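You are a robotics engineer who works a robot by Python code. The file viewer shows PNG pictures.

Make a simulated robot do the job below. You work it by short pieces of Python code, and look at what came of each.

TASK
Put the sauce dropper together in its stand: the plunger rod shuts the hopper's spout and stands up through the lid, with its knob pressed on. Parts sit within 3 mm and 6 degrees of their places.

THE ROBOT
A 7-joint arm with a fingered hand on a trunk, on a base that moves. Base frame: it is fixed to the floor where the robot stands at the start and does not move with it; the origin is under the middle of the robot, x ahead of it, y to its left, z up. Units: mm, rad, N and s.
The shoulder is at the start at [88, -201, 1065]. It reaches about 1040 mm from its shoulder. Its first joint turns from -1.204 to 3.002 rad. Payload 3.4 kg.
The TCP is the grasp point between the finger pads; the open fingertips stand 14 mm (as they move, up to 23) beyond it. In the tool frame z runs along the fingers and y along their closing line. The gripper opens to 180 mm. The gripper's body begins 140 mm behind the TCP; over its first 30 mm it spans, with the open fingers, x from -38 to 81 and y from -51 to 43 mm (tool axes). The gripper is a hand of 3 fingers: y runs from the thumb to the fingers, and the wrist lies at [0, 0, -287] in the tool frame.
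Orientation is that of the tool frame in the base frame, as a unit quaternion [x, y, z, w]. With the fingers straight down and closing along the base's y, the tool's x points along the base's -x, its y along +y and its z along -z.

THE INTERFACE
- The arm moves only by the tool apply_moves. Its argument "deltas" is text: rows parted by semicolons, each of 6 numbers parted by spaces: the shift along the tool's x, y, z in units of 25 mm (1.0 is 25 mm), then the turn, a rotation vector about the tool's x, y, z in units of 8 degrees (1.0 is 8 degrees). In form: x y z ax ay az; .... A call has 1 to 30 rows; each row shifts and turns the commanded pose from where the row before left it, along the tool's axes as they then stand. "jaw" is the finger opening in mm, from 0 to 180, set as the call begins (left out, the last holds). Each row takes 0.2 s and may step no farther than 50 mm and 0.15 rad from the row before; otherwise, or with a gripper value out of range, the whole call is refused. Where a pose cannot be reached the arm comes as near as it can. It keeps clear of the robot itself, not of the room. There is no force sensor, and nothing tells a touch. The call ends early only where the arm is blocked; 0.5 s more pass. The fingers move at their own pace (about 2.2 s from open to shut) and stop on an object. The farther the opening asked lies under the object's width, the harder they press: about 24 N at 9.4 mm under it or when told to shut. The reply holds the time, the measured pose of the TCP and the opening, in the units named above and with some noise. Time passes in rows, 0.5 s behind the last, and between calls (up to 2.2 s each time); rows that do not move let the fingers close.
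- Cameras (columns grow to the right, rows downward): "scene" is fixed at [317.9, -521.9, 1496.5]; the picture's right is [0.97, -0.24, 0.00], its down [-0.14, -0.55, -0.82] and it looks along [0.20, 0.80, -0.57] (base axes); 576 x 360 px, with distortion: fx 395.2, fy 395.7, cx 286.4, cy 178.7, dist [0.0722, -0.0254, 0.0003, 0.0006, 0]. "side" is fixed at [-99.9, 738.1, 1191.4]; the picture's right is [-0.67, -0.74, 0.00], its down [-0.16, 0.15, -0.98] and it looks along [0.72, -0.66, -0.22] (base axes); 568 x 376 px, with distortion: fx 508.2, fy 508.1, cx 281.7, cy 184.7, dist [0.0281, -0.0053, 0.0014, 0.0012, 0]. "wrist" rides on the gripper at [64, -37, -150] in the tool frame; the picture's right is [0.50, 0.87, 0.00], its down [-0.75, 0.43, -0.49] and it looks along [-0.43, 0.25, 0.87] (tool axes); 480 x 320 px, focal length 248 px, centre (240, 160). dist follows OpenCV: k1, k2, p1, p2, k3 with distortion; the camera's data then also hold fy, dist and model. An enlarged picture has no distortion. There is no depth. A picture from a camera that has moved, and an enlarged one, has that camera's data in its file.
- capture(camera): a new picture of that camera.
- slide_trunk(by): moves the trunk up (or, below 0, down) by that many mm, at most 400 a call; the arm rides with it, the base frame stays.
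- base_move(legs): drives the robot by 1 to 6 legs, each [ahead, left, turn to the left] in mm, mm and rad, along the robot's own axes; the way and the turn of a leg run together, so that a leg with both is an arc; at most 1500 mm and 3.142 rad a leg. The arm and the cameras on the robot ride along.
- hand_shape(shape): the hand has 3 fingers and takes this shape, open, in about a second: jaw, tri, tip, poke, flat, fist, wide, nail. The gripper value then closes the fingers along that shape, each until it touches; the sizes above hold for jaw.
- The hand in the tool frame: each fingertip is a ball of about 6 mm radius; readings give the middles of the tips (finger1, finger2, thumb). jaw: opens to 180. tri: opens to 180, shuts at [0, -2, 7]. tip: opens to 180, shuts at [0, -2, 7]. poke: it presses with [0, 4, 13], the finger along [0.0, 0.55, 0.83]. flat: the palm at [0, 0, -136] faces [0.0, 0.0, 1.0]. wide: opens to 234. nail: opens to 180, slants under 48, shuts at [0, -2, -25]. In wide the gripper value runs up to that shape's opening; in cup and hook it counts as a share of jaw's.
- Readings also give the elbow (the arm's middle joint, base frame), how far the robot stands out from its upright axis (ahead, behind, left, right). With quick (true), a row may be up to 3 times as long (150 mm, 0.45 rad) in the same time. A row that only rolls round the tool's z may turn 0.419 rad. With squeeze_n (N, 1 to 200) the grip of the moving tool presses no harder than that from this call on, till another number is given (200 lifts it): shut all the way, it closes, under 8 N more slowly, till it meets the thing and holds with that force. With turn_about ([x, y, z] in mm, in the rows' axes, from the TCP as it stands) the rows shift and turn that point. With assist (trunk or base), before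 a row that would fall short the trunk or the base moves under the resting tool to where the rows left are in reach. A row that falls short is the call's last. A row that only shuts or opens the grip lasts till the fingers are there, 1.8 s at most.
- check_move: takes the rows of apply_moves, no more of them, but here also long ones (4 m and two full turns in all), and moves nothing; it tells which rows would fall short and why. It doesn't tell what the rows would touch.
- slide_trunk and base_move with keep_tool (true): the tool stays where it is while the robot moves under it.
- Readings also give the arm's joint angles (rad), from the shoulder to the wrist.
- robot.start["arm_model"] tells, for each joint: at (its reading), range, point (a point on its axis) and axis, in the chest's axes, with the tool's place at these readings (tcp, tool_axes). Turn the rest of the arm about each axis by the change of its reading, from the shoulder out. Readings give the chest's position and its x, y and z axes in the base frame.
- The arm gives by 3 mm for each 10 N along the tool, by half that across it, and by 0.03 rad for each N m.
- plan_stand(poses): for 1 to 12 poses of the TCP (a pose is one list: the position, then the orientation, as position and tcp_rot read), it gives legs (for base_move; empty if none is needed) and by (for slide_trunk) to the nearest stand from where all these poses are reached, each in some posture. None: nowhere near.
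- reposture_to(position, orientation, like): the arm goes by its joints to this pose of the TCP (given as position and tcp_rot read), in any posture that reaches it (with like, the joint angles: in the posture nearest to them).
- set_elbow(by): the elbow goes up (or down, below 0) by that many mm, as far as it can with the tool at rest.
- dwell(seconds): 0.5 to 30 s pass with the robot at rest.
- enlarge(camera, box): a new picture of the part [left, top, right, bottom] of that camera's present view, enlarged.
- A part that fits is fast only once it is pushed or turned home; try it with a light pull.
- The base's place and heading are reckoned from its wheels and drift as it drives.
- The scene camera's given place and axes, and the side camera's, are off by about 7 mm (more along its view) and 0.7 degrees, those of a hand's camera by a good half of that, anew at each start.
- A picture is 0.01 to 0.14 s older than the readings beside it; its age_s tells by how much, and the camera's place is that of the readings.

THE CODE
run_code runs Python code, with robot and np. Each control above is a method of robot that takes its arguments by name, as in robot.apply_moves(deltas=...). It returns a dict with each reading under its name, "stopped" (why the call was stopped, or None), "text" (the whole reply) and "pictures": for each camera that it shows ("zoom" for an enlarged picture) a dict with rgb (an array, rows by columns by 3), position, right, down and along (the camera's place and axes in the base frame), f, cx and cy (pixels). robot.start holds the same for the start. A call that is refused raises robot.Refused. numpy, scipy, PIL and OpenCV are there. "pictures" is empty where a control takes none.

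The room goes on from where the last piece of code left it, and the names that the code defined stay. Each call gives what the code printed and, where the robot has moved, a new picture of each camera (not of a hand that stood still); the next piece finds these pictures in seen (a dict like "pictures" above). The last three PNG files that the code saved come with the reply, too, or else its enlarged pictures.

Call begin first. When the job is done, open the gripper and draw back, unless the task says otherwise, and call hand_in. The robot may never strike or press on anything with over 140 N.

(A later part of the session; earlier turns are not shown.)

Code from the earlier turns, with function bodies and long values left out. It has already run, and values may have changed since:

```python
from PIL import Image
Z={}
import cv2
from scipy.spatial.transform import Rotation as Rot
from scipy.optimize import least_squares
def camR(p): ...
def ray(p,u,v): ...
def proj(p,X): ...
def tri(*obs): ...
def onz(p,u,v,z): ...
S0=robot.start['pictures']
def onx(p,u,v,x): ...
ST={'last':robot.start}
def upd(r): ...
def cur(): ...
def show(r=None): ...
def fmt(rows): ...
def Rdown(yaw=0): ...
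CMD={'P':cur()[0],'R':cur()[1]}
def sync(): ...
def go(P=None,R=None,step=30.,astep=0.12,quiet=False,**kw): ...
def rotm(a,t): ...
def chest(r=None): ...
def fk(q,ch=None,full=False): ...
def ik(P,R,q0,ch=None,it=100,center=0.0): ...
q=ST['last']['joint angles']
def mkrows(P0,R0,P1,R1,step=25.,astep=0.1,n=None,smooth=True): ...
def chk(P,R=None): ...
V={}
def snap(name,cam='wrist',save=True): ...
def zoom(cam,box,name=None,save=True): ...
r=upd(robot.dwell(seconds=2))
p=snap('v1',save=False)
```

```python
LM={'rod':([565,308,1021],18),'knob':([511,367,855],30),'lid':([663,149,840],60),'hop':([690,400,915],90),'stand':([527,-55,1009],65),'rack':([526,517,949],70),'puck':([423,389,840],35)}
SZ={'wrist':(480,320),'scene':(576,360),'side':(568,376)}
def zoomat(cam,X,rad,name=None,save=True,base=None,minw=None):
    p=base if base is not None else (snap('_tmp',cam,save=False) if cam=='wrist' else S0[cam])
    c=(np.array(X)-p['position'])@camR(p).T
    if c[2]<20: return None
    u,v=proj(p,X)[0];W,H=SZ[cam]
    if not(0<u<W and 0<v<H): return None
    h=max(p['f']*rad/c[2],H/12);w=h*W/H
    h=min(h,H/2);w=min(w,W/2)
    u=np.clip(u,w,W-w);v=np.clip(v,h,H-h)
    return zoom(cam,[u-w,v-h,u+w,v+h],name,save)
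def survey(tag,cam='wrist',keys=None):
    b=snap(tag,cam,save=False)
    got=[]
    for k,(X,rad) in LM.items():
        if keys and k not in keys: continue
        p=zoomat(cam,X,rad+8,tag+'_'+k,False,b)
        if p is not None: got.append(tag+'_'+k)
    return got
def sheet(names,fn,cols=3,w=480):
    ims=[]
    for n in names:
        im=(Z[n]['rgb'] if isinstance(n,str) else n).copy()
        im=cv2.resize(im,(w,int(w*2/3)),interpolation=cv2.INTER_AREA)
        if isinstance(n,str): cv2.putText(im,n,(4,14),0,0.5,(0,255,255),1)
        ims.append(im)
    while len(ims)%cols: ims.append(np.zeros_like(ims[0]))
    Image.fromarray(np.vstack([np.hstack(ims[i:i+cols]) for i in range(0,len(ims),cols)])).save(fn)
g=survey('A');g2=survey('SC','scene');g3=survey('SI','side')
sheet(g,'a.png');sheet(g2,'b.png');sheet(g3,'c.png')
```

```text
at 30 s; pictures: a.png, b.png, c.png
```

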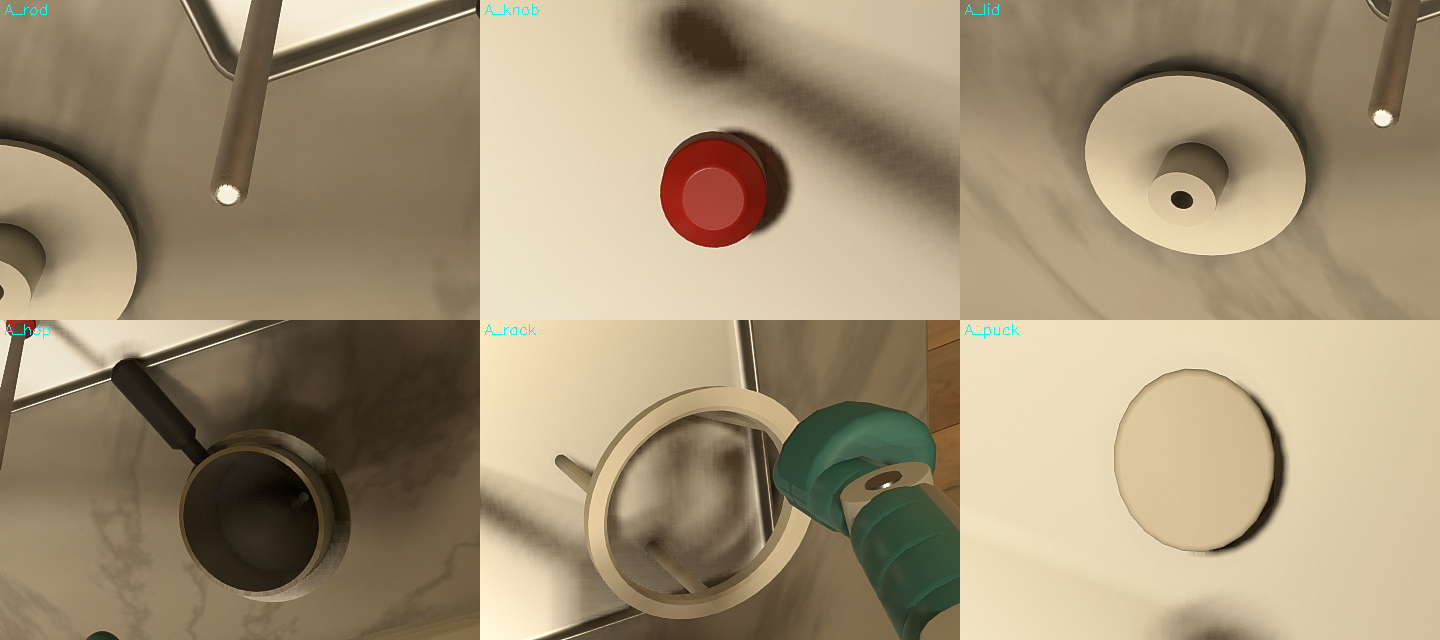

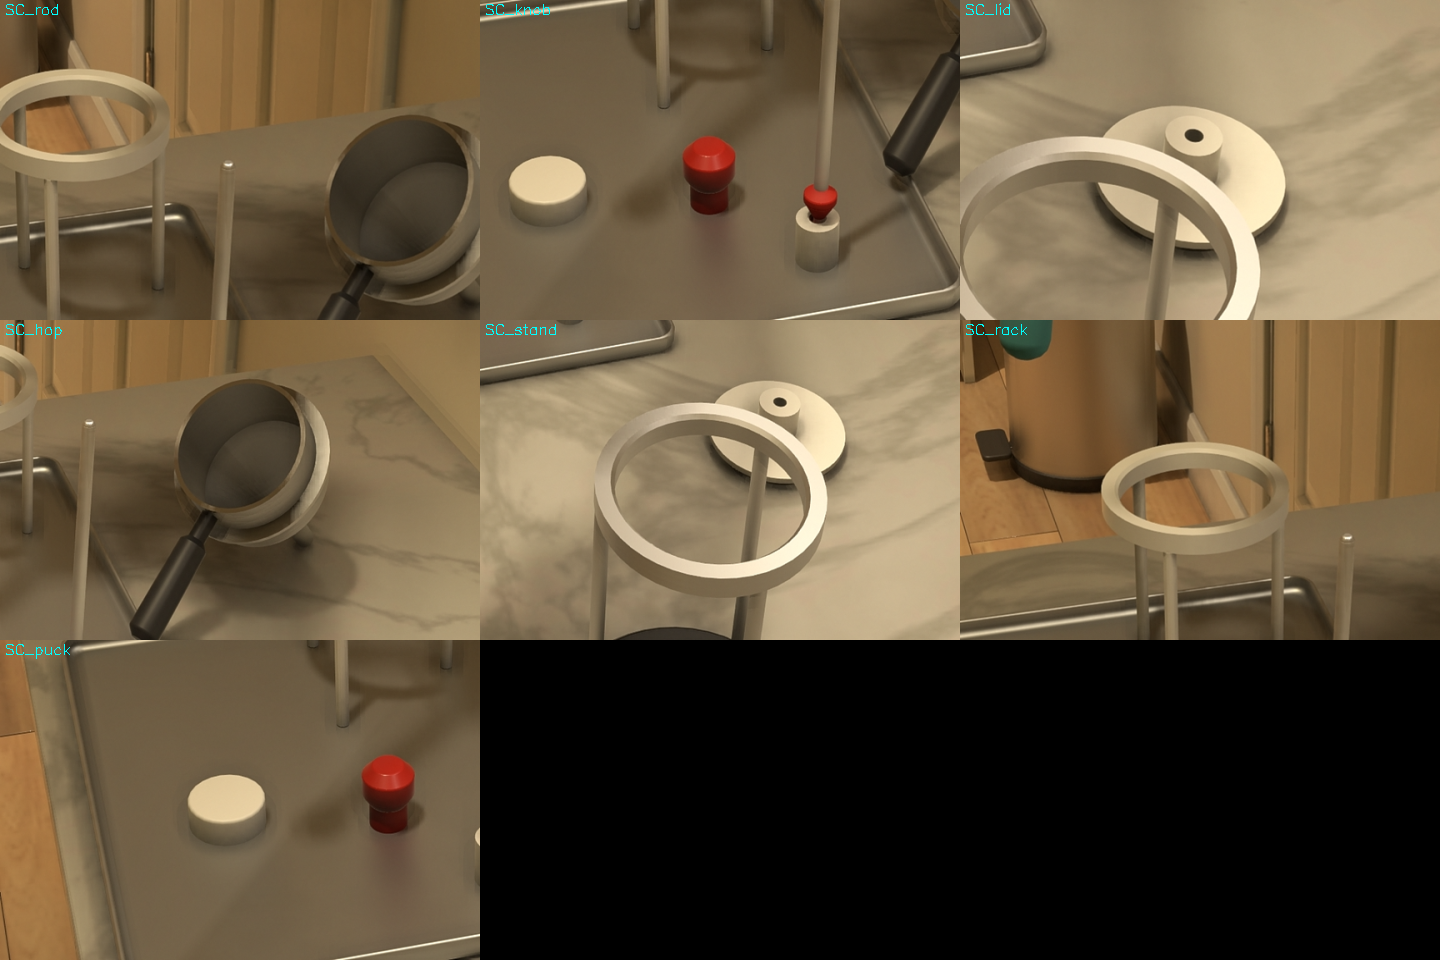

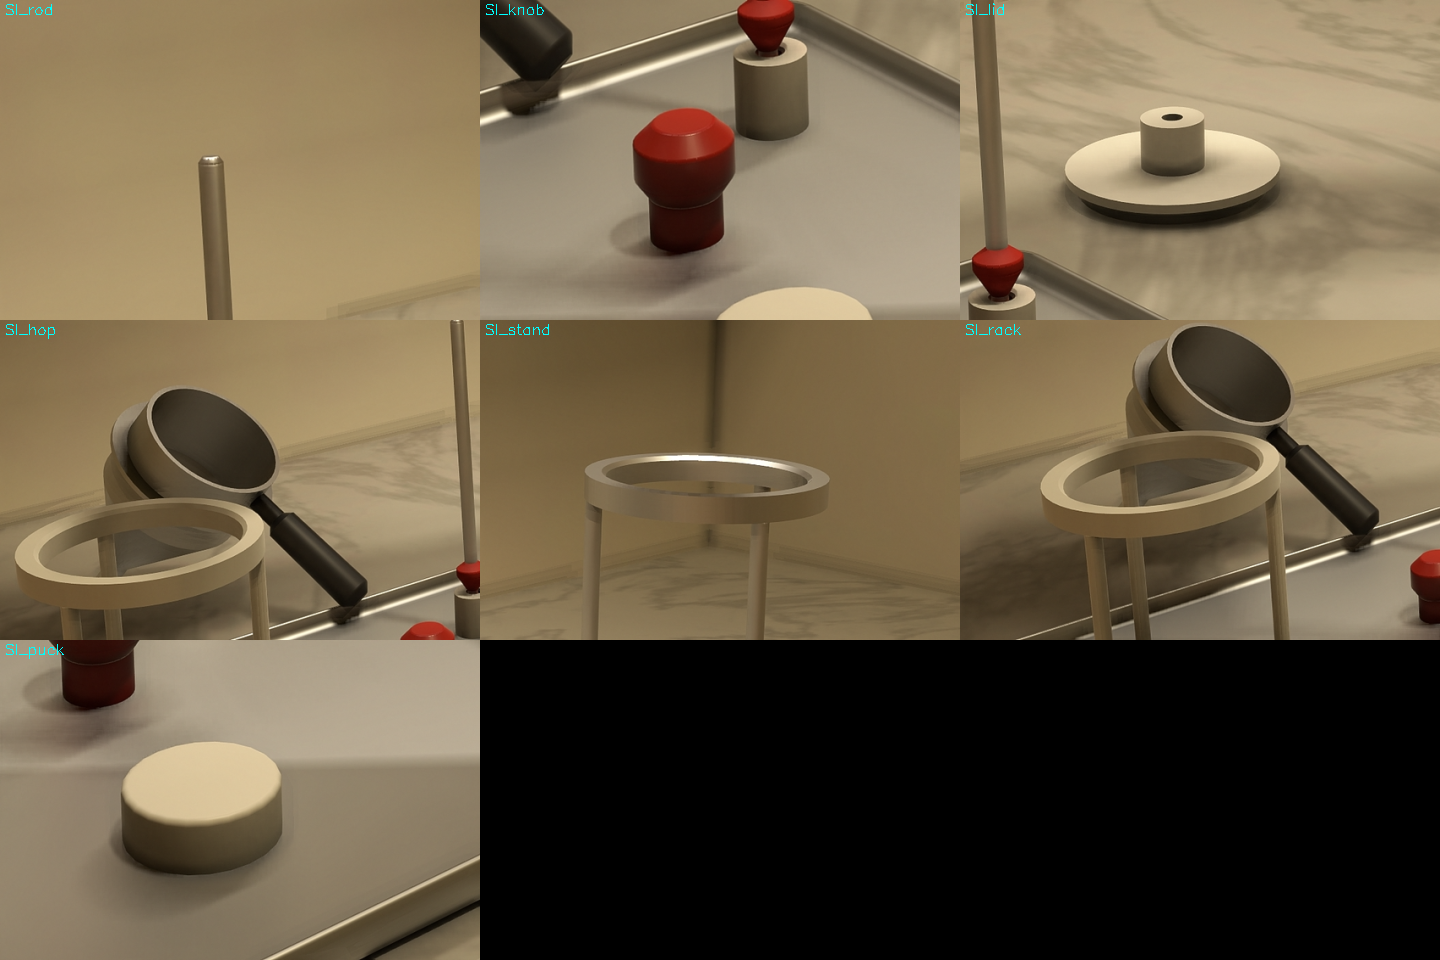

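```python
go([560,300,1110],Rdown(-130),step=30,astep=0.12)
r=upd(robot.dwell(seconds=1.5))
g=survey('B');sheet(g,'a.png')
go([530,120,1110],Rdown(-215),step=30,astep=0.12)
r=upd(robot.dwell(seconds=1.5))
g=survey('C');sheet(g,'b.png')
go([520,40,1130],Rdown(-100),step=30,astep=0.12)
r=upd(robot.dwell(seconds=1.5))
g=survey('D');sheet(g,'c.png')
```

```text
pos [559.4, 300.3, 1109.8] rot [0.905, 0.425, 0.001, -0.001] open 179.8 stopped None
  q [1.855, 0.038, -1.796, 1.096, -1.23, 1.506, -1.431] elbow [398.3, -19.0, 1413.1] trunk [-422.0, 120.0] base [1.1, 164.3, 0.005]
  err [-0.6  0.3 -0.2] [0.15, -0.06, 0.31]
pos [528.0, 120.6, 1109.7] rot [0.954, -0.3, 0.002, 0.0] open 179.8 stopped None
  q [1.988, 0.476, -1.951, 1.55, -1.208, 1.405, 0.01] elbow [356.4, -186.6, 1447.2] trunk [-422.0, 120.0] base [1.1, 164.4, 0.005]
  err [-2.   0.6 -0.3] [-0.07, -0.22, 0.09]
pos [519.9, 41.4, 1131.0] rot [0.767, 0.642, 0.002, -0.002] open 179.8 stopped None
  q [1.915, 0.693, -1.785, 1.634, -1.314, 1.555, -2.054] elbow [326.0, -256.2, 1416.6] trunk [-422.0, 120.0] base [1.1, 164.3, 0.005]
  err [-0.1  1.4  1. ] [0.32, -0.03, -0.14]
at 49 s; pictures: scene, wrist, side, a.png, b.png, c.png
```

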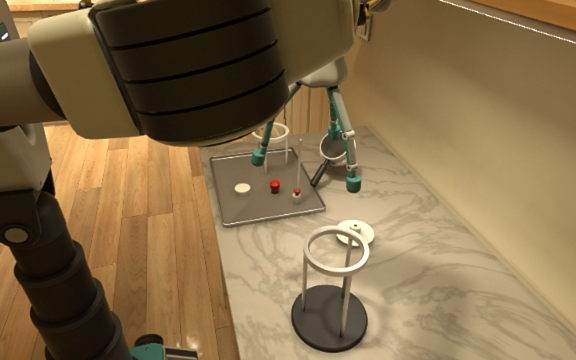

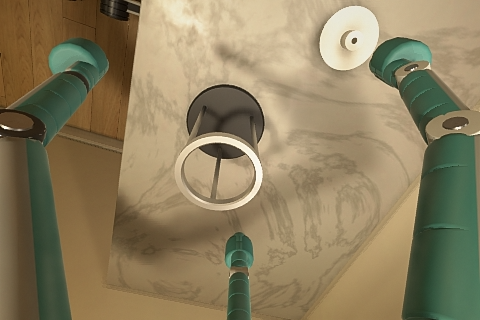

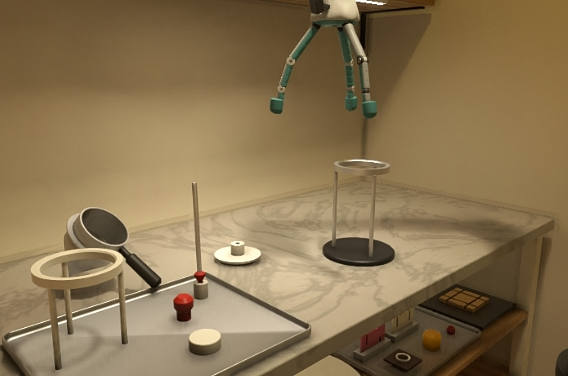

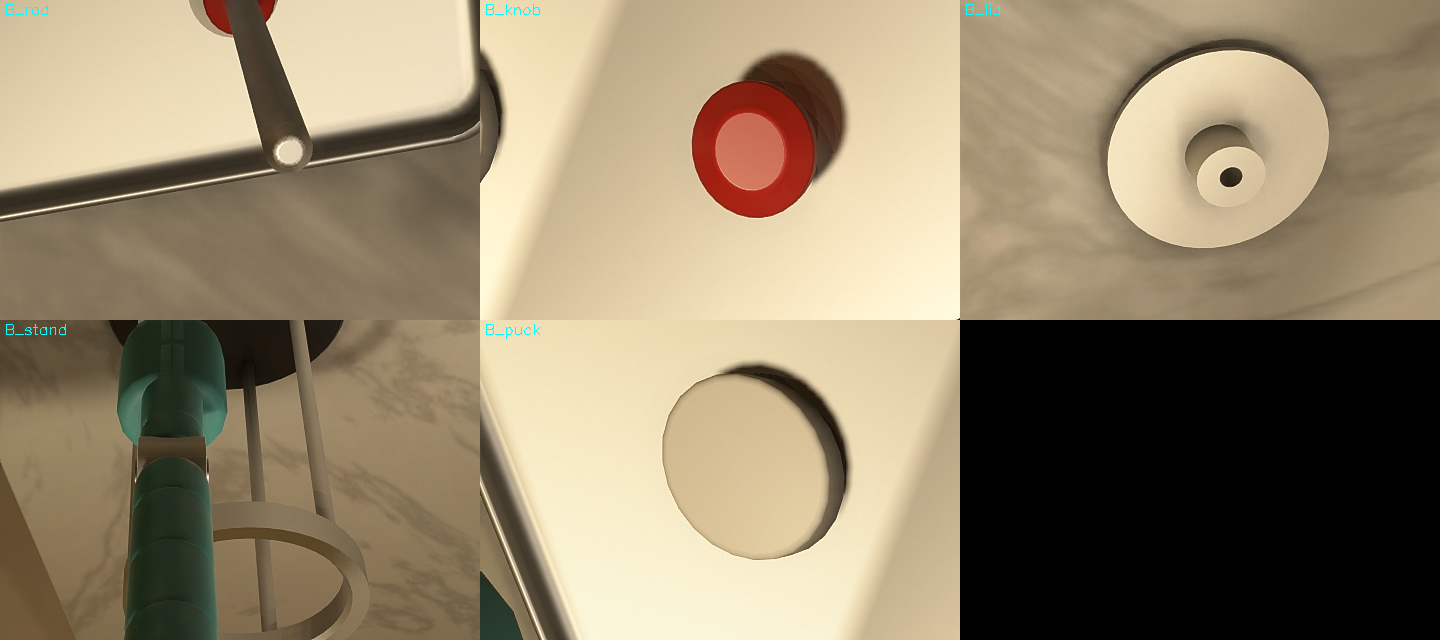

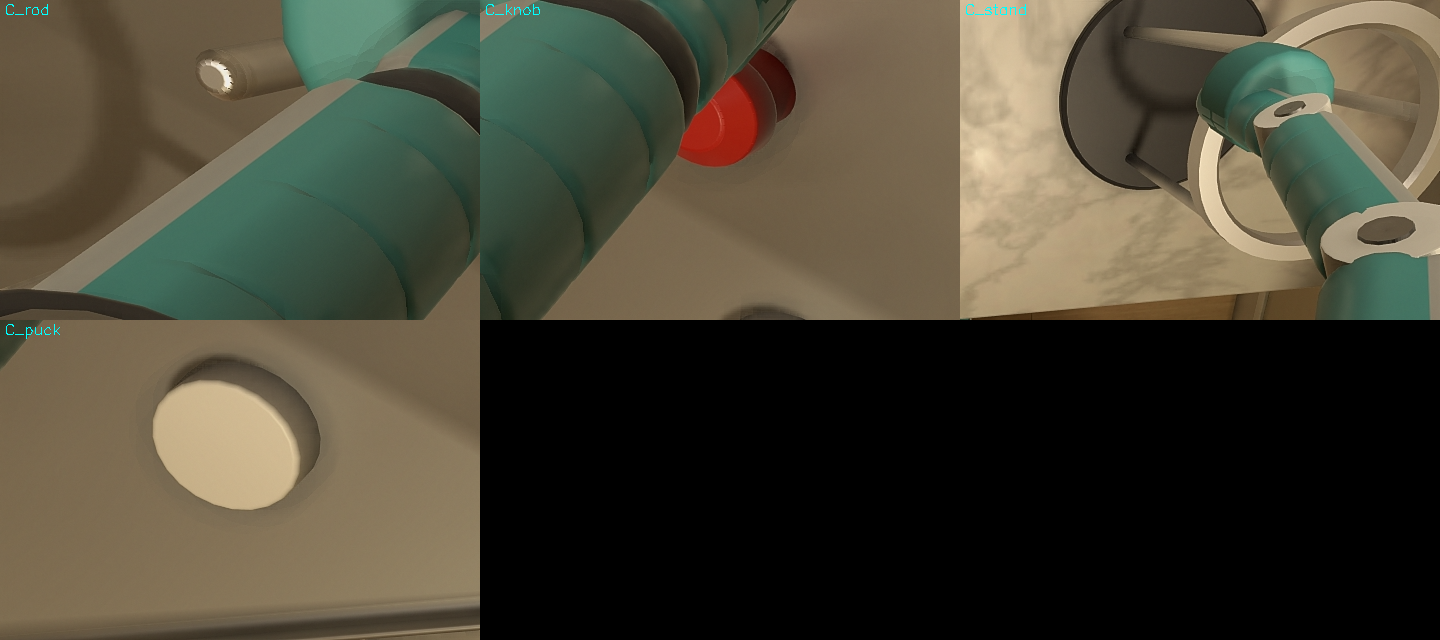

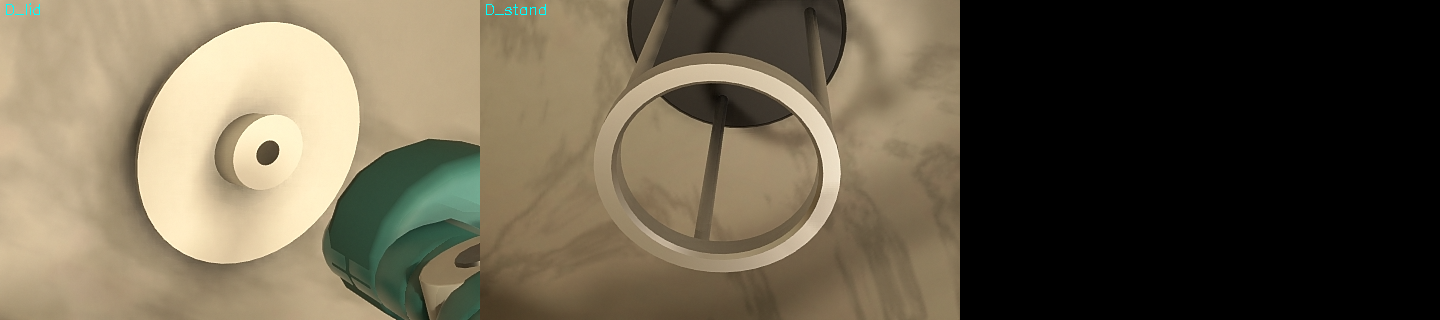

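```python
go([545,-60,1120],Rdown(-200),step=30,astep=0.12,quiet=True)
r=upd(robot.dwell(seconds=1.5))
gE=survey('E')
go([580,130,1110],Rdown(-300),step=30,astep=0.12,quiet=True)
r=upd(robot.dwell(seconds=1.5))
gF=survey('F');sheet(gE+gF,'a.png')
go([600,340,1100],Rdown(-330),step=30,astep=0.12)
r=upd(robot.dwell(seconds=1.5))
g=survey('G');sheet(g,'b.png')
```

```text
pos [598.0, 339.5, 1100.7] rot [-0.258, 0.966, -0.002, 0.001] open 179.8 stopped None
  q [1.894, -0.155, -2.046, 0.801, -0.988, 1.438, 1.888] elbow [385.8, 53.6, 1420.6] trunk [-422.0, 120.0] base [1.1, 164.3, 0.005]
  err [-2.  -0.5  0.7] [-0.19, -0.17, -0.09]
at 66 s; pictures: scene, wrist, side, a.png, b.png
```

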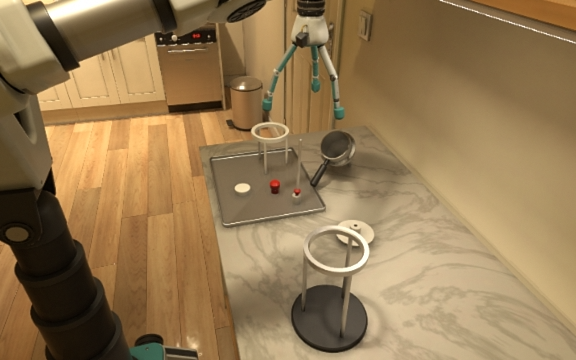

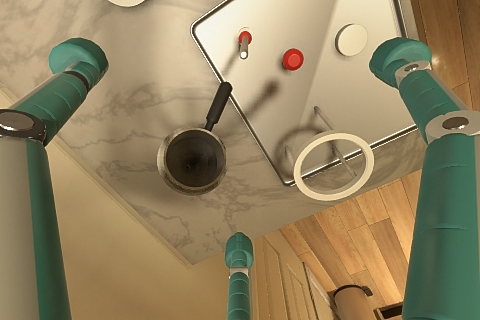

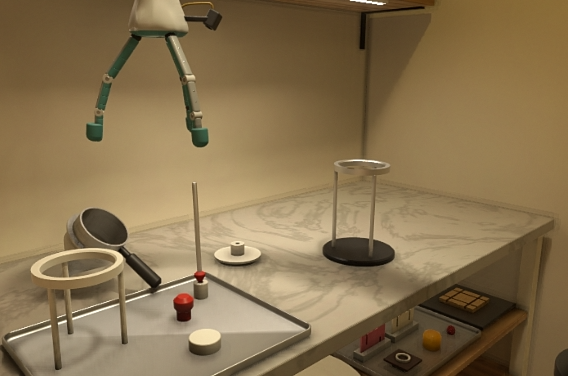

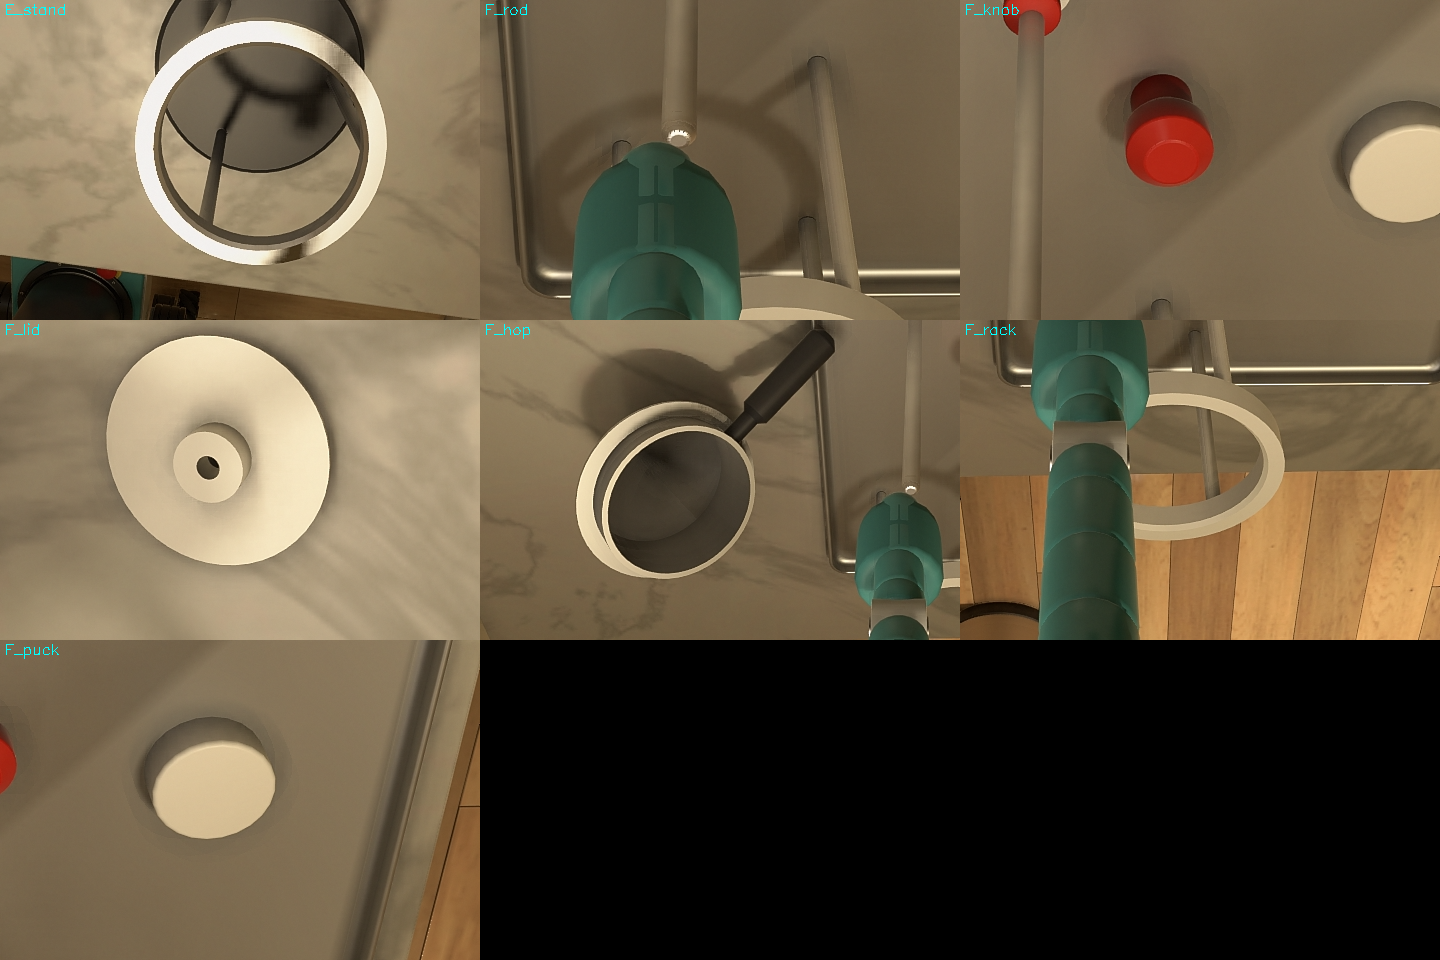

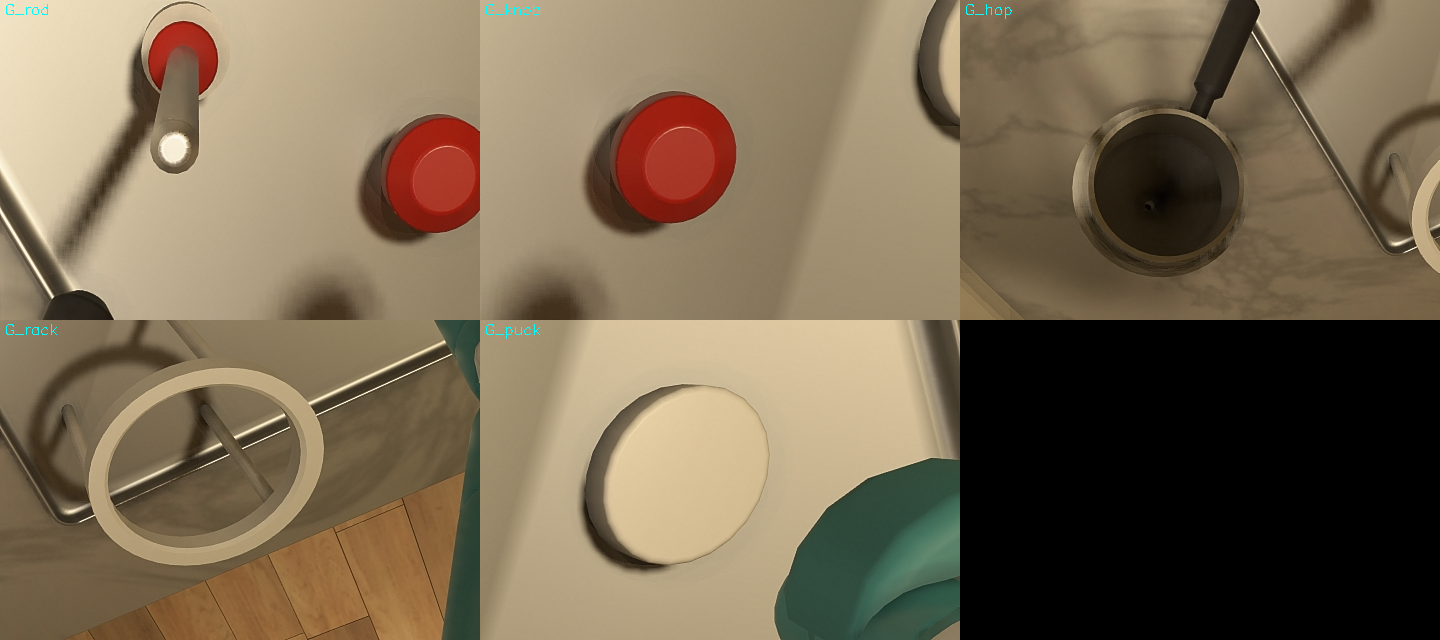

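```python
OB={'A':{'rod':(227.5,194.5),'knob':(234.5,199),'lid':(222,200),'puck':(234,140)},
'B':{'rod':(289.5,152),'knob':(270.5,151.5),'lid':(271,177),'puck':(266,146.5)},
'C':{'rod':(214,76),'puck':(226,125)},'D':{'lid':(268,152.5)},
'F':{'rod':(199,138.5),'knob':(210,158.5),'lid':(208,147.5),'puck':(214,150)},
'G':{'rod':(174.5,148),'knob':(200,163),'puck':(206,154.5)},
'SC':{'rod':(228.5,163),'knob':(229.5,147),'lid':(234,135.5),'puck':(226.5,157)},
'SI':{'rod':(210.5,157.5),'knob':(205.5,121.5),'lid':(212.5,117.5),'puck':(201.5,143)}}
def t2i(p,u,v):
    H,W=p['rgb'].shape[:2];return (u+.5)*W/480-.5,(v+.5)*H/320-.5
CAL={'wrist':np.zeros(6),'scene':np.zeros(6),'side':np.zeros(6)}
def cal(p,c=None,extra=None):
    c=CAL[p['cam']] if c is None else c
    R=camR(p).T;U,_,Vt=np.linalg.svd(R);R=U@Vt
    pos=np.array(p['position'])+R@c[:3];R=R@Rot.from_rotvec(c[3:]/1000).as_matrix()
    if extra is not None:
        pos=pos+extra[:3];R=Rot.from_rotvec(extra[3:]/1000).as_matrix()@R
    o={k:v for k,v in p.items()};o.update(position=pos,right=R[:,0],down=R[:,1],along=R[:,2]);return o
keys=['rod','knob','lid','puck'];views=['A','B','C','D','E','F','G']
def unpack(x):
    c={'wrist':x[0:6],'scene':x[6:12],'side':x[12:18]}
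    L={k:x[18+3*i:21+3*i] for i,k in enumerate(keys)}
    o=18+3*len(keys);e={v:x[o+6*i:o+6*i+6] for i,v in enumerate(views)}
    return c,L,e
def res(x,verbose=False):
    c,L,e=unpack(x);out=[]
    for v,d in OB.items():
        for k,uv in d.items():
            p=Z[v+'_'+k];pc=cal(p,c[p['cam']],e.get(v))
            r=proj(pc,L[k])[0]-t2i(p,*uv);out+=list(r/1.0)
            if verbose: print(v,k,r)
    out+=list(c['wrist']/[4,4,4,7,7,7])+list(c['scene']/[7,7,10,12,12,12])+list(c['side']/[7,7,10,12,12,12])
    for v in views: out+=list(e[v]/[.7,.7,.7,1.5,1.5,1.5])
    return np.array(out)
x0=np.r_[np.zeros(18),565,308,1021,511,367,864,663,149,858,423,389,843,np.zeros(6*len(views))]
s=least_squares(res,x0);c,L,e=unpack(s.x);res(s.x,True);print(c,L,e,s.cost)
CAL.update(c);EX=dict(e)
```

```text
A rod [0.25 0.13]
A knob [-1.35 -0.55]
A lid [ 0.29 -0.19]
A puck [1.01 0.25]
B rod [ 0.04 -0.02]
B knob [ 0.73 -0.44]
B lid [ 0.02 -0.16]
B puck [-0.77  0.81]
C rod [-0.17  0.26]
C puck [ 0.35 -0.23]
D lid [ 0.03 -0.06]
F rod [-0.12 -0.25]
F knob [0.54 1.34]
F lid [-0.56 -0.15]
F puck [-0.23 -0.76]
G rod [ 0.05 -0.09]
G knob [-0.55 -1.75]
G puck [0.45 1.88]
SC rod [ 0.31 -0.15]
SC knob [ 0.4  -0.93]
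SC lid [-0.4   0.04]
SC puck [-0.26  1.05]
SI rod [0.33 0.15]
SI knob [-1.56  0.61]
SI lid [ 0.43 -0.23]
SI puck [ 0.88 -0.56]
{'wrist': array([ 0.69,  2.7 ,  2.56,  0.52,  1.71, -1.18]), 'scene': array([ 3.84, -1.32,  2.53, -1.13, 12.19, -2.85]), 'side': array([ 2.94, -2.46, -3.47, -0.77,  6.1 , -2.26])} {'rod': array([ 574.  ,  303.87, 1021.25]), 'knob': array([521.36, 363.41, 863.33]), 'lid': array([671.86, 144.19, 857.2 ]), 'puck': array([431.99, 386.12, 841.3 ])} {'A': array([-0.17,  0.43, -0.4 ,  0.95,  0.83, -0.11]), 'B': array([ 0.15, -0.29,  0.19, -0.55,  0.29,  0.93]), 'C': array([-0.45, -0.01,  0.08, -0.56,  0.11,  0.71]), 'D': array([ 0.  ,  0.09,  0.01,  0.18, -0.01,  0.07]), 'E': array([-0.,  0., -0.,  0., -0., -0.]), 'F': array([ 0.48,  0.08,  0.25,  0.62, -0.94,  0.08]), 'G': array([-0.03, -0.3 , -0.16, -0.04, -0.04, -1.61])} 15.817573842954127
at 66 s; pictures: none, as the robot has not moved
```

```python
from scipy.ndimage import map_coordinates, gaussian_filter
def C_(name):
    p=Z[name] if name in Z else V[name]
    return cal(p,None,EX.get(name.split('_')[0]))
def basis(n):
    n=np.array(n,float);n/=np.linalg.norm(n);a=np.cross(n,[0,1,0.]) if abs(n[1])<0.9 else np.cross(n,[1,0,0.]);a/=np.linalg.norm(a);return a,np.cross(n,a),n
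def circ(c,n,r,N=90,t=None):
    a,b,n=basis(n);t=np.linspace(0,2*np.pi,N,endpoint=False) if t is None else t
    return np.array(c)+r*(np.outer(np.cos(t),a)+np.outer(np.sin(t),b))
def overlay(p,curves,scale=2,pts=None):
    im=cv2.resize(p['rgb'],None,fx=scale,fy=scale,interpolation=cv2.INTER_CUBIC)
    cols=[(0,255,0),(0,200,255),(255,0,255),(255,255,0),(255,128,0),(0,0,255)]
    for i,X in enumerate(curves):
        uv=(proj(p,X)+.5)*scale-.5
        for u,v in uv:
            if abs(u)<1e4 and abs(v)<1e4: cv2.circle(im,(int(round(u*16)),int(round(v*16))),16,cols[i%6],-1,cv2.LINE_AA,4)
    if pts is not None:
        for u,v in (np.array(pts)+.5)*scale-.5: cv2.circle(im,(int(round(u*16)),int(round(v*16))),16,(255,0,0),-1,cv2.LINE_AA,4)
    return im
def edges(p,X,T,w,thr=4,pol=0):
    # X: points, T: neighbouring points along the curve; returns edge px, normals, mask
    if '_g' not in p or p['_g'] is None: p['_g']=[gaussian_filter(p['rgb'][...,i].astype(float),0.7) for i in range(3)]
    uv=proj(p,X);t=proj(p,T)-uv;t/=np.linalg.norm(t,axis=1)[:,None]+1e-9;n=np.c_[t[:,1],-t[:,0]]
    s=np.arange(-w,w+.01,.25);P=uv[:,None]+s[None,:,None]*n[:,None]
    I=np.stack([map_coordinates(g,[P[...,1],P[...,0]],order=1,mode='nearest') for g in p['_g']],-1)
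    G=np.linalg.norm(I[:,4:]-I[:,:-4],axis=-1)/1.73;ss=s[2:-2]
    Gw=G*np.exp(-0.5*(ss/(w*0.9))**2)
    k=Gw.argmax(1);H,W=p['rgb'].shape[:2]
    ok=(G[np.arange(len(k)),k]>thr)&(k>0)&(k<len(ss)-1)&(uv[:,0]>2)&(uv[:,0]<W-3)&(uv[:,1]>2)&(uv[:,1]<H-3)
    off=np.zeros(len(k))
    for i in range(len(k)):
        a=max(k[i]-4,0);b=min(k[i]+5,len(ss));g=np.maximum(G[i,a:b]-0.6*G[i,k[i]],0)
        off[i]=(g*ss[a:b]).sum()/(g.sum()+1e-9)
    return uv+off[:,None]*n,n,ok
def fitmodel(model,x0,ps,ws=(8,5,3,2.5),prior=None,verbose=True):
    # model(x,p,j)-> (X,T) arrays of edge points for picture p
    x=np.array(x0,float)
    for w in ws:
        E=[edges(p,*model(x,p,j),w) for j,p in enumerate(ps)]
        def f(x):
            o=[]
            for j,(p,(e,n,ok)) in enumerate(zip(ps,E)):
                o.append((((proj(p,model(x,p,j)[0])-e)*n).sum(1))[ok])
            if prior is not None: o.append(prior(x))
            return np.concatenate(o)
        s=least_squares(f,x,loss='soft_l1' if w>4 else 'cauchy',f_scale=0.7);x=s.x
    if verbose:
        for j,(p,(e,n,ok)) in enumerate(zip(ps,E)):
            r=(((proj(p,model(x,p,j)[0])-e)*n).sum(1))[ok];print('  view',j,'n',ok.sum(),'/',len(ok),'med',np.median(np.abs(r)).round(2) if ok.any() else None)
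    return x
def cpts(c,n,r,N=90,t=None):
    t=np.linspace(0,2*np.pi,N,endpoint=False) if t is None else t
    return circ(c,n,r,t=t),circ(c,n,r,t=t+0.01)
def cat(*L): return np.vstack([l[0] for l in L]),np.vstack([l[1] for l in L])
def T(n,u,v): p=C_(n);return (p,*t2i(p,u,v))
print('hop',tri(T('A_hop',253,198),T('F_hop',198,182),T('G_hop',205,184),T('SC_hop',243,135),T('SI_hop',212,125)))
print('handle',tri(T('A_hop',122,47),T('F_hop',345,17),T('SC_hop',142,312),T('SI_hop',357,278)))
print('neck',tri(T('A_hop',202,137),T('F_hop',252,115),T('G_hop',240,112),T('SC_hop',208,194),T('SI_hop',260,180)))
print('stand',tri(T('D_stand',237,167),T('E_stand',261,142),T('SC_stand',231,172),T('SI_stand',227,155)))
print('spout',tri(T('A_hop',303,178),T('G_hop',189,206),T('SC_hop',304,222)))
```

```text
hop (array([709.07, 400.43, 932.33]), array([1.21, 2.68, 1.54, 3.25, 1.21]))
handle (array([627.42, 348.74, 843.54]), array([0.49, 1.38, 1.95, 0.78]))
neck (array([679.79, 382.4 , 899.82]), array([2.02, 2.1 , 2.09, 1.58, 1.59]))
stand (array([ 531.42,  -63.92, 1010.05]), array([3.75, 3.03, 0.74, 2.89]))
spout (array([779.74, 443.38, 831.99]), array([3.59, 4.15, 3.01]))
at 66 s; pictures: none, as the robot has not moved
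```

```python
def nrm(a,b): v=np.array([a,b,1.]);return v/np.linalg.norm(v)
hn=['A_hop','F_hop','G_hop','SC_hop','SI_hop'];ps=[C_(n) for n in hn]
def mh(x,p,j):
    n=nrm(x[3],x[4]);return cat(cpts(x[:3],n,x[5]),cpts(x[:3],n,x[6]))
xh=fitmodel(mh,[709,400,932.5,-0.70,-0.43,43,40],ps,ws=(8,6,4,3,2));print(xh,nrm(*xh[3:5]))
HC=xh[:3];HN=nrm(*xh[3:5])
sheet([overlay(p,[circ(HC,HN,xh[5]),circ(HC,HN,xh[6]),circ(HC-30*HN,HN,52),HC-np.outer(np.arange(0,140,10),HN)]) for p in ps],'a.png',cols=2,w=800)
sn=['D_stand','E_stand','SC_stand','SI_stand'];ps=[C_(n) for n in sn]
def ms(x,p,j): return cpts(x[:3],[0,0,1],x[3])
xs=fitmodel(ms,[531.4,-63,1009,54],ps,ws=(10,8,6,4,3,2));print(xs)
sheet([overlay(p,[circ(xs[:3],[0,0,1],xs[3]),circ(xs[:3],[0,0,1],46)]) for p in ps],'b.png',cols=2,w=800)
```

```text
view 0 n 180 / 180 med 0.39
  view 1 n 180 / 180 med 0.19
  view 2 n 178 / 180 med 0.75
  view 3 n 62 / 180 med 0.89
  view 4 n 160 / 180 med 0.79
[705.22 398.12 938.    -0.72  -0.46  41.72  41.72] [-0.55 -0.35  0.76]
  view 0 n 39 / 90 med 0.72
  view 1 n 35 / 90 med 0.69
  view 2 n 38 / 90 med 0.63
  view 3 n 34 / 90 med 0.37
[ 533.99  -63.33 1010.17   52.2 ]
at 66 s; pictures: a.png, b.png
```

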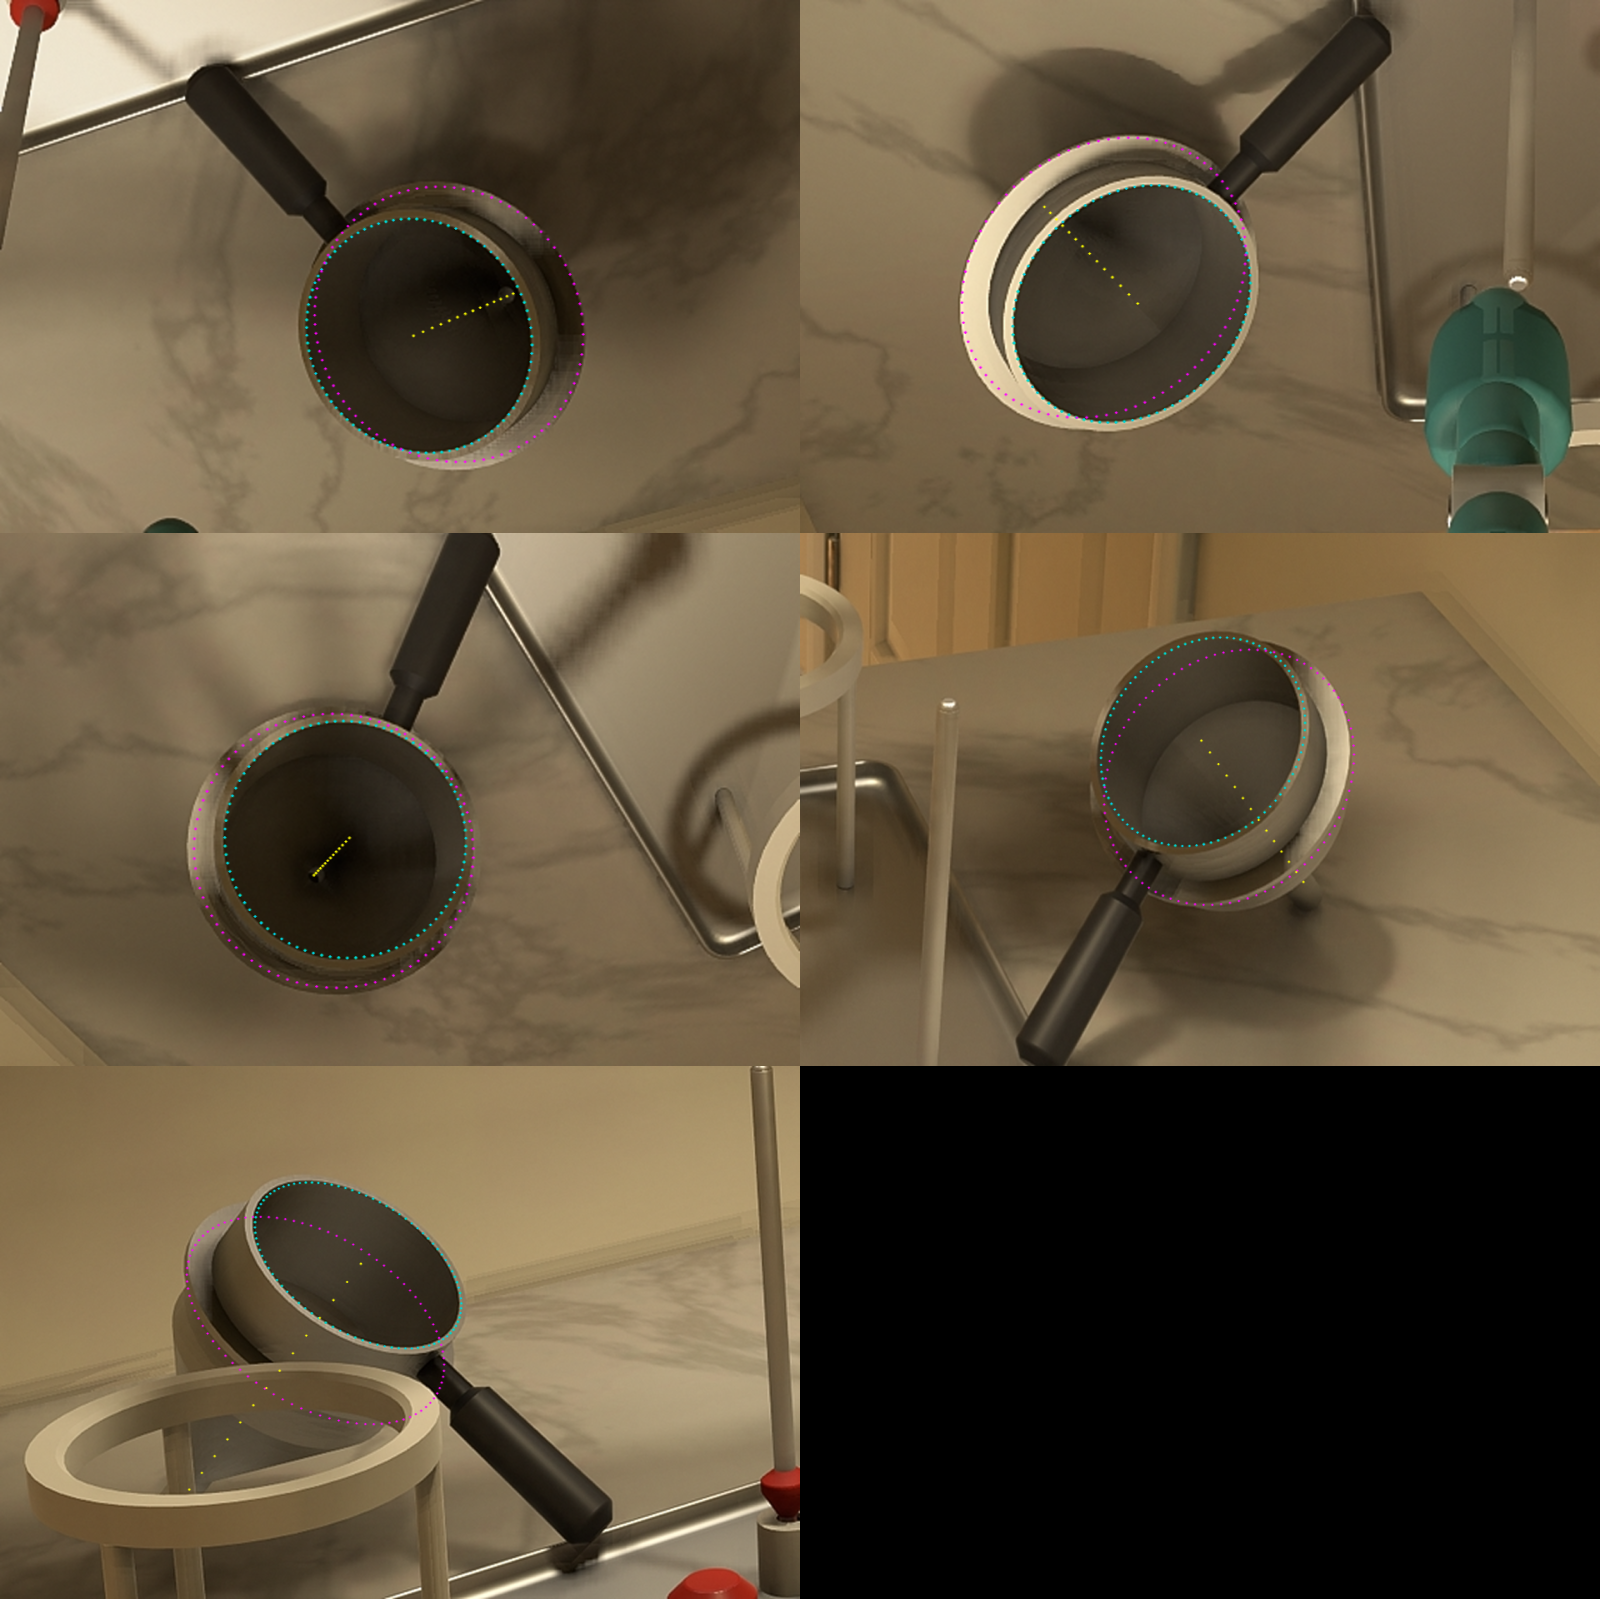

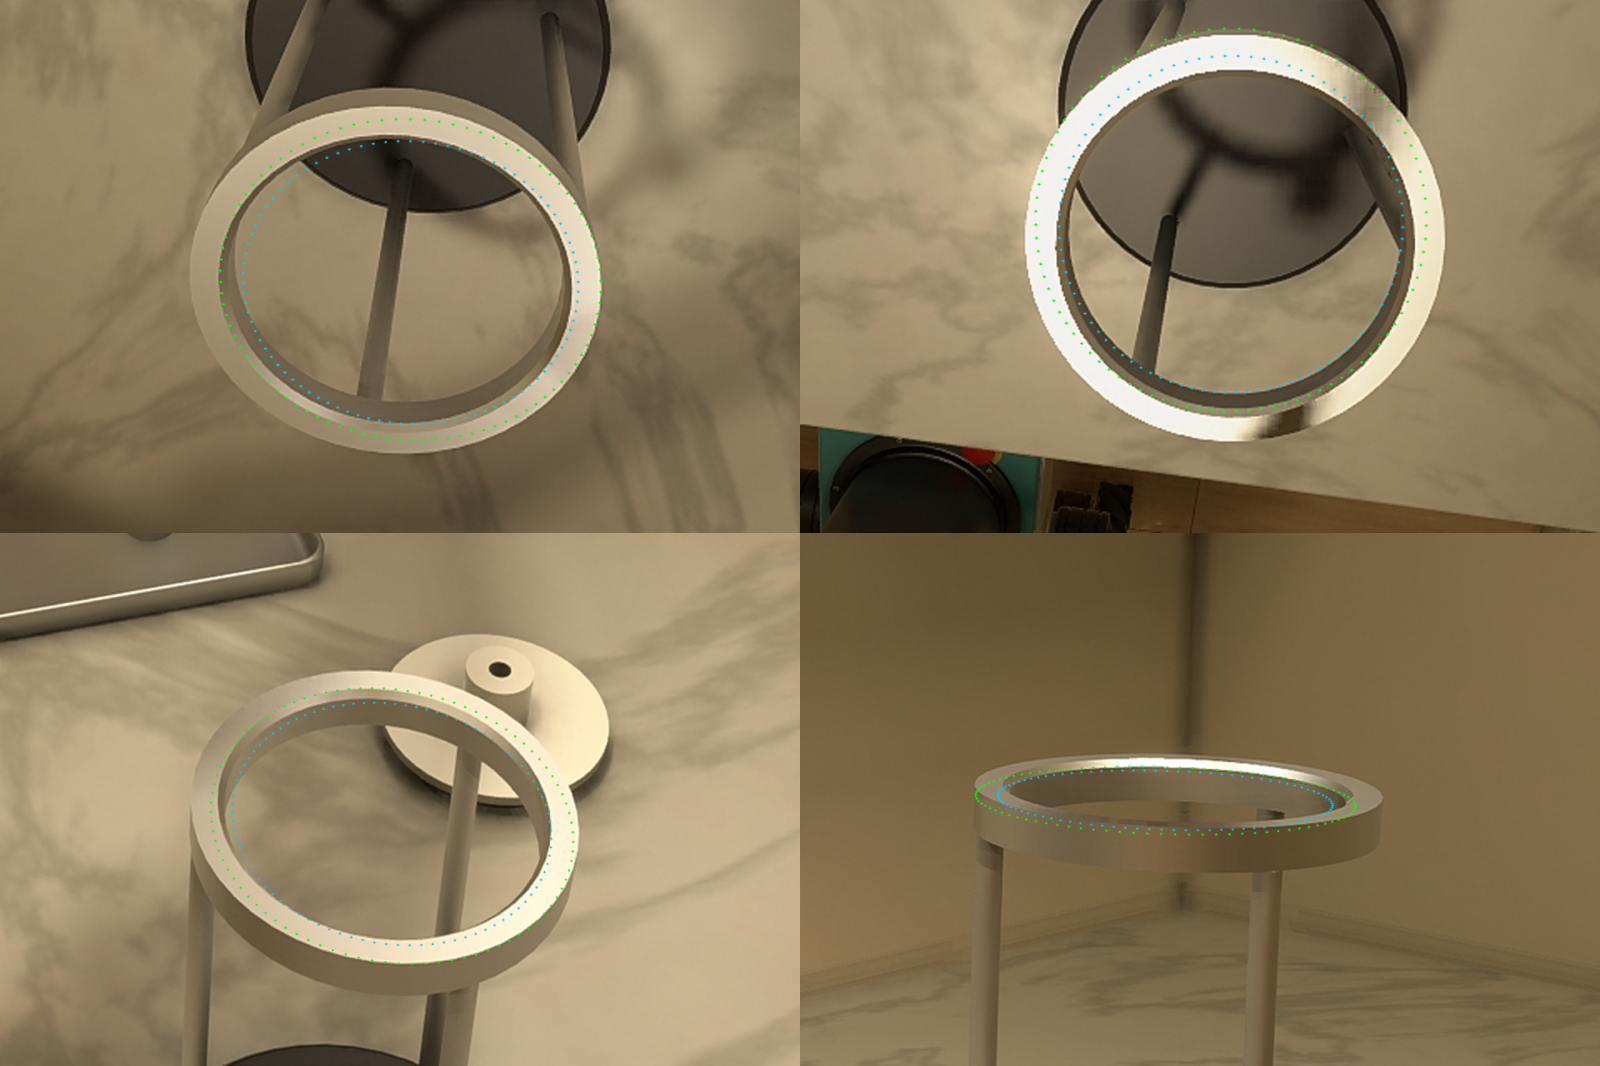

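```python
sn=['D_stand','E_stand','SC_stand','SI_stand']
man={'D_stand':[(190,275),(400,106),(601,285),(400,453),(260,150),(530,410)],'E_stand':[(225,235),(435,34),(645,235),(435,442)],
'SC_stand':[(191,800-533),(380,671-533),(579,835-533),(400,964-533)],'SI_stand':[(175,783-533),(380,754-533),(583,797-533),(380,829-533)]}
def f(x):
    o=[]
    for n,L_ in man.items():
        p=C_(n)
        uvs=proj(p,circ(x[:3],[0,0,1],x[3],N=2000))
        for u,v in L_:
            o.append(np.linalg.norm(uvs-t2i(p,u*.6,v*.6),axis=1).min())
    return o
s=least_squares(f,[530.5,-64.5,1012,56],diff_step=1e-4);print(s.x,np.array(s.fun))
xs=fitmodel(ms,s.x,[C_(n) for n in sn],ws=(4,3,2));print(xs)
# joint refinement
ln=['A_lid','B_lid','D_lid','F_lid','SC_lid','SI_lid']
def ml(x,p,j): return cat(cpts(x[:3],[0,0,1],x[3],N=40),cpts([x[0],x[1],x[4]],[0,0,1],x[5],N=60))
xl=fitmodel(ml,[671.9,144.2,857.2,13.3,836,45],[C_(n) for n in ln],ws=(8,6,4,3,2));print(xl)
sheet([overlay(C_(n),[ml(xl,None,0)[0]]) for n in ln]+[overlay(C_(n),[ms(xs,None,0)[0]]) for n in sn],'a.png',cols=3,w=560)
```

```text
[ 530.28  -64.13 1013.63   55.64] [0.08 2.31 0.69 1.36 1.13 3.38 2.13 1.74 2.99 2.41 2.61 2.68 2.77 3.45 0.17 0.14 1.47 3.05]
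  view 0 n 90 / 90 med 0.11
  view 1 n 29 / 90 med 0.73
  view 2 n 21 / 90 med 0.87
  view 3 n 70 / 90 med 0.57
[ 529.89  -63.45 1013.43   55.82]
  view 0 n 93 / 100 med 0.32
  view 1 n 98 / 100 med 0.16
  view 2 n 99 / 100 med 0.25
  view 3 n 100 / 100 med 0.19
  view 4 n 87 / 100 med 0.26
  view 5 n 80 / 100 med 0.57
[671.68 144.18 857.37  13.91 835.34  46.79]
at 66 s; pictures: a.png
```

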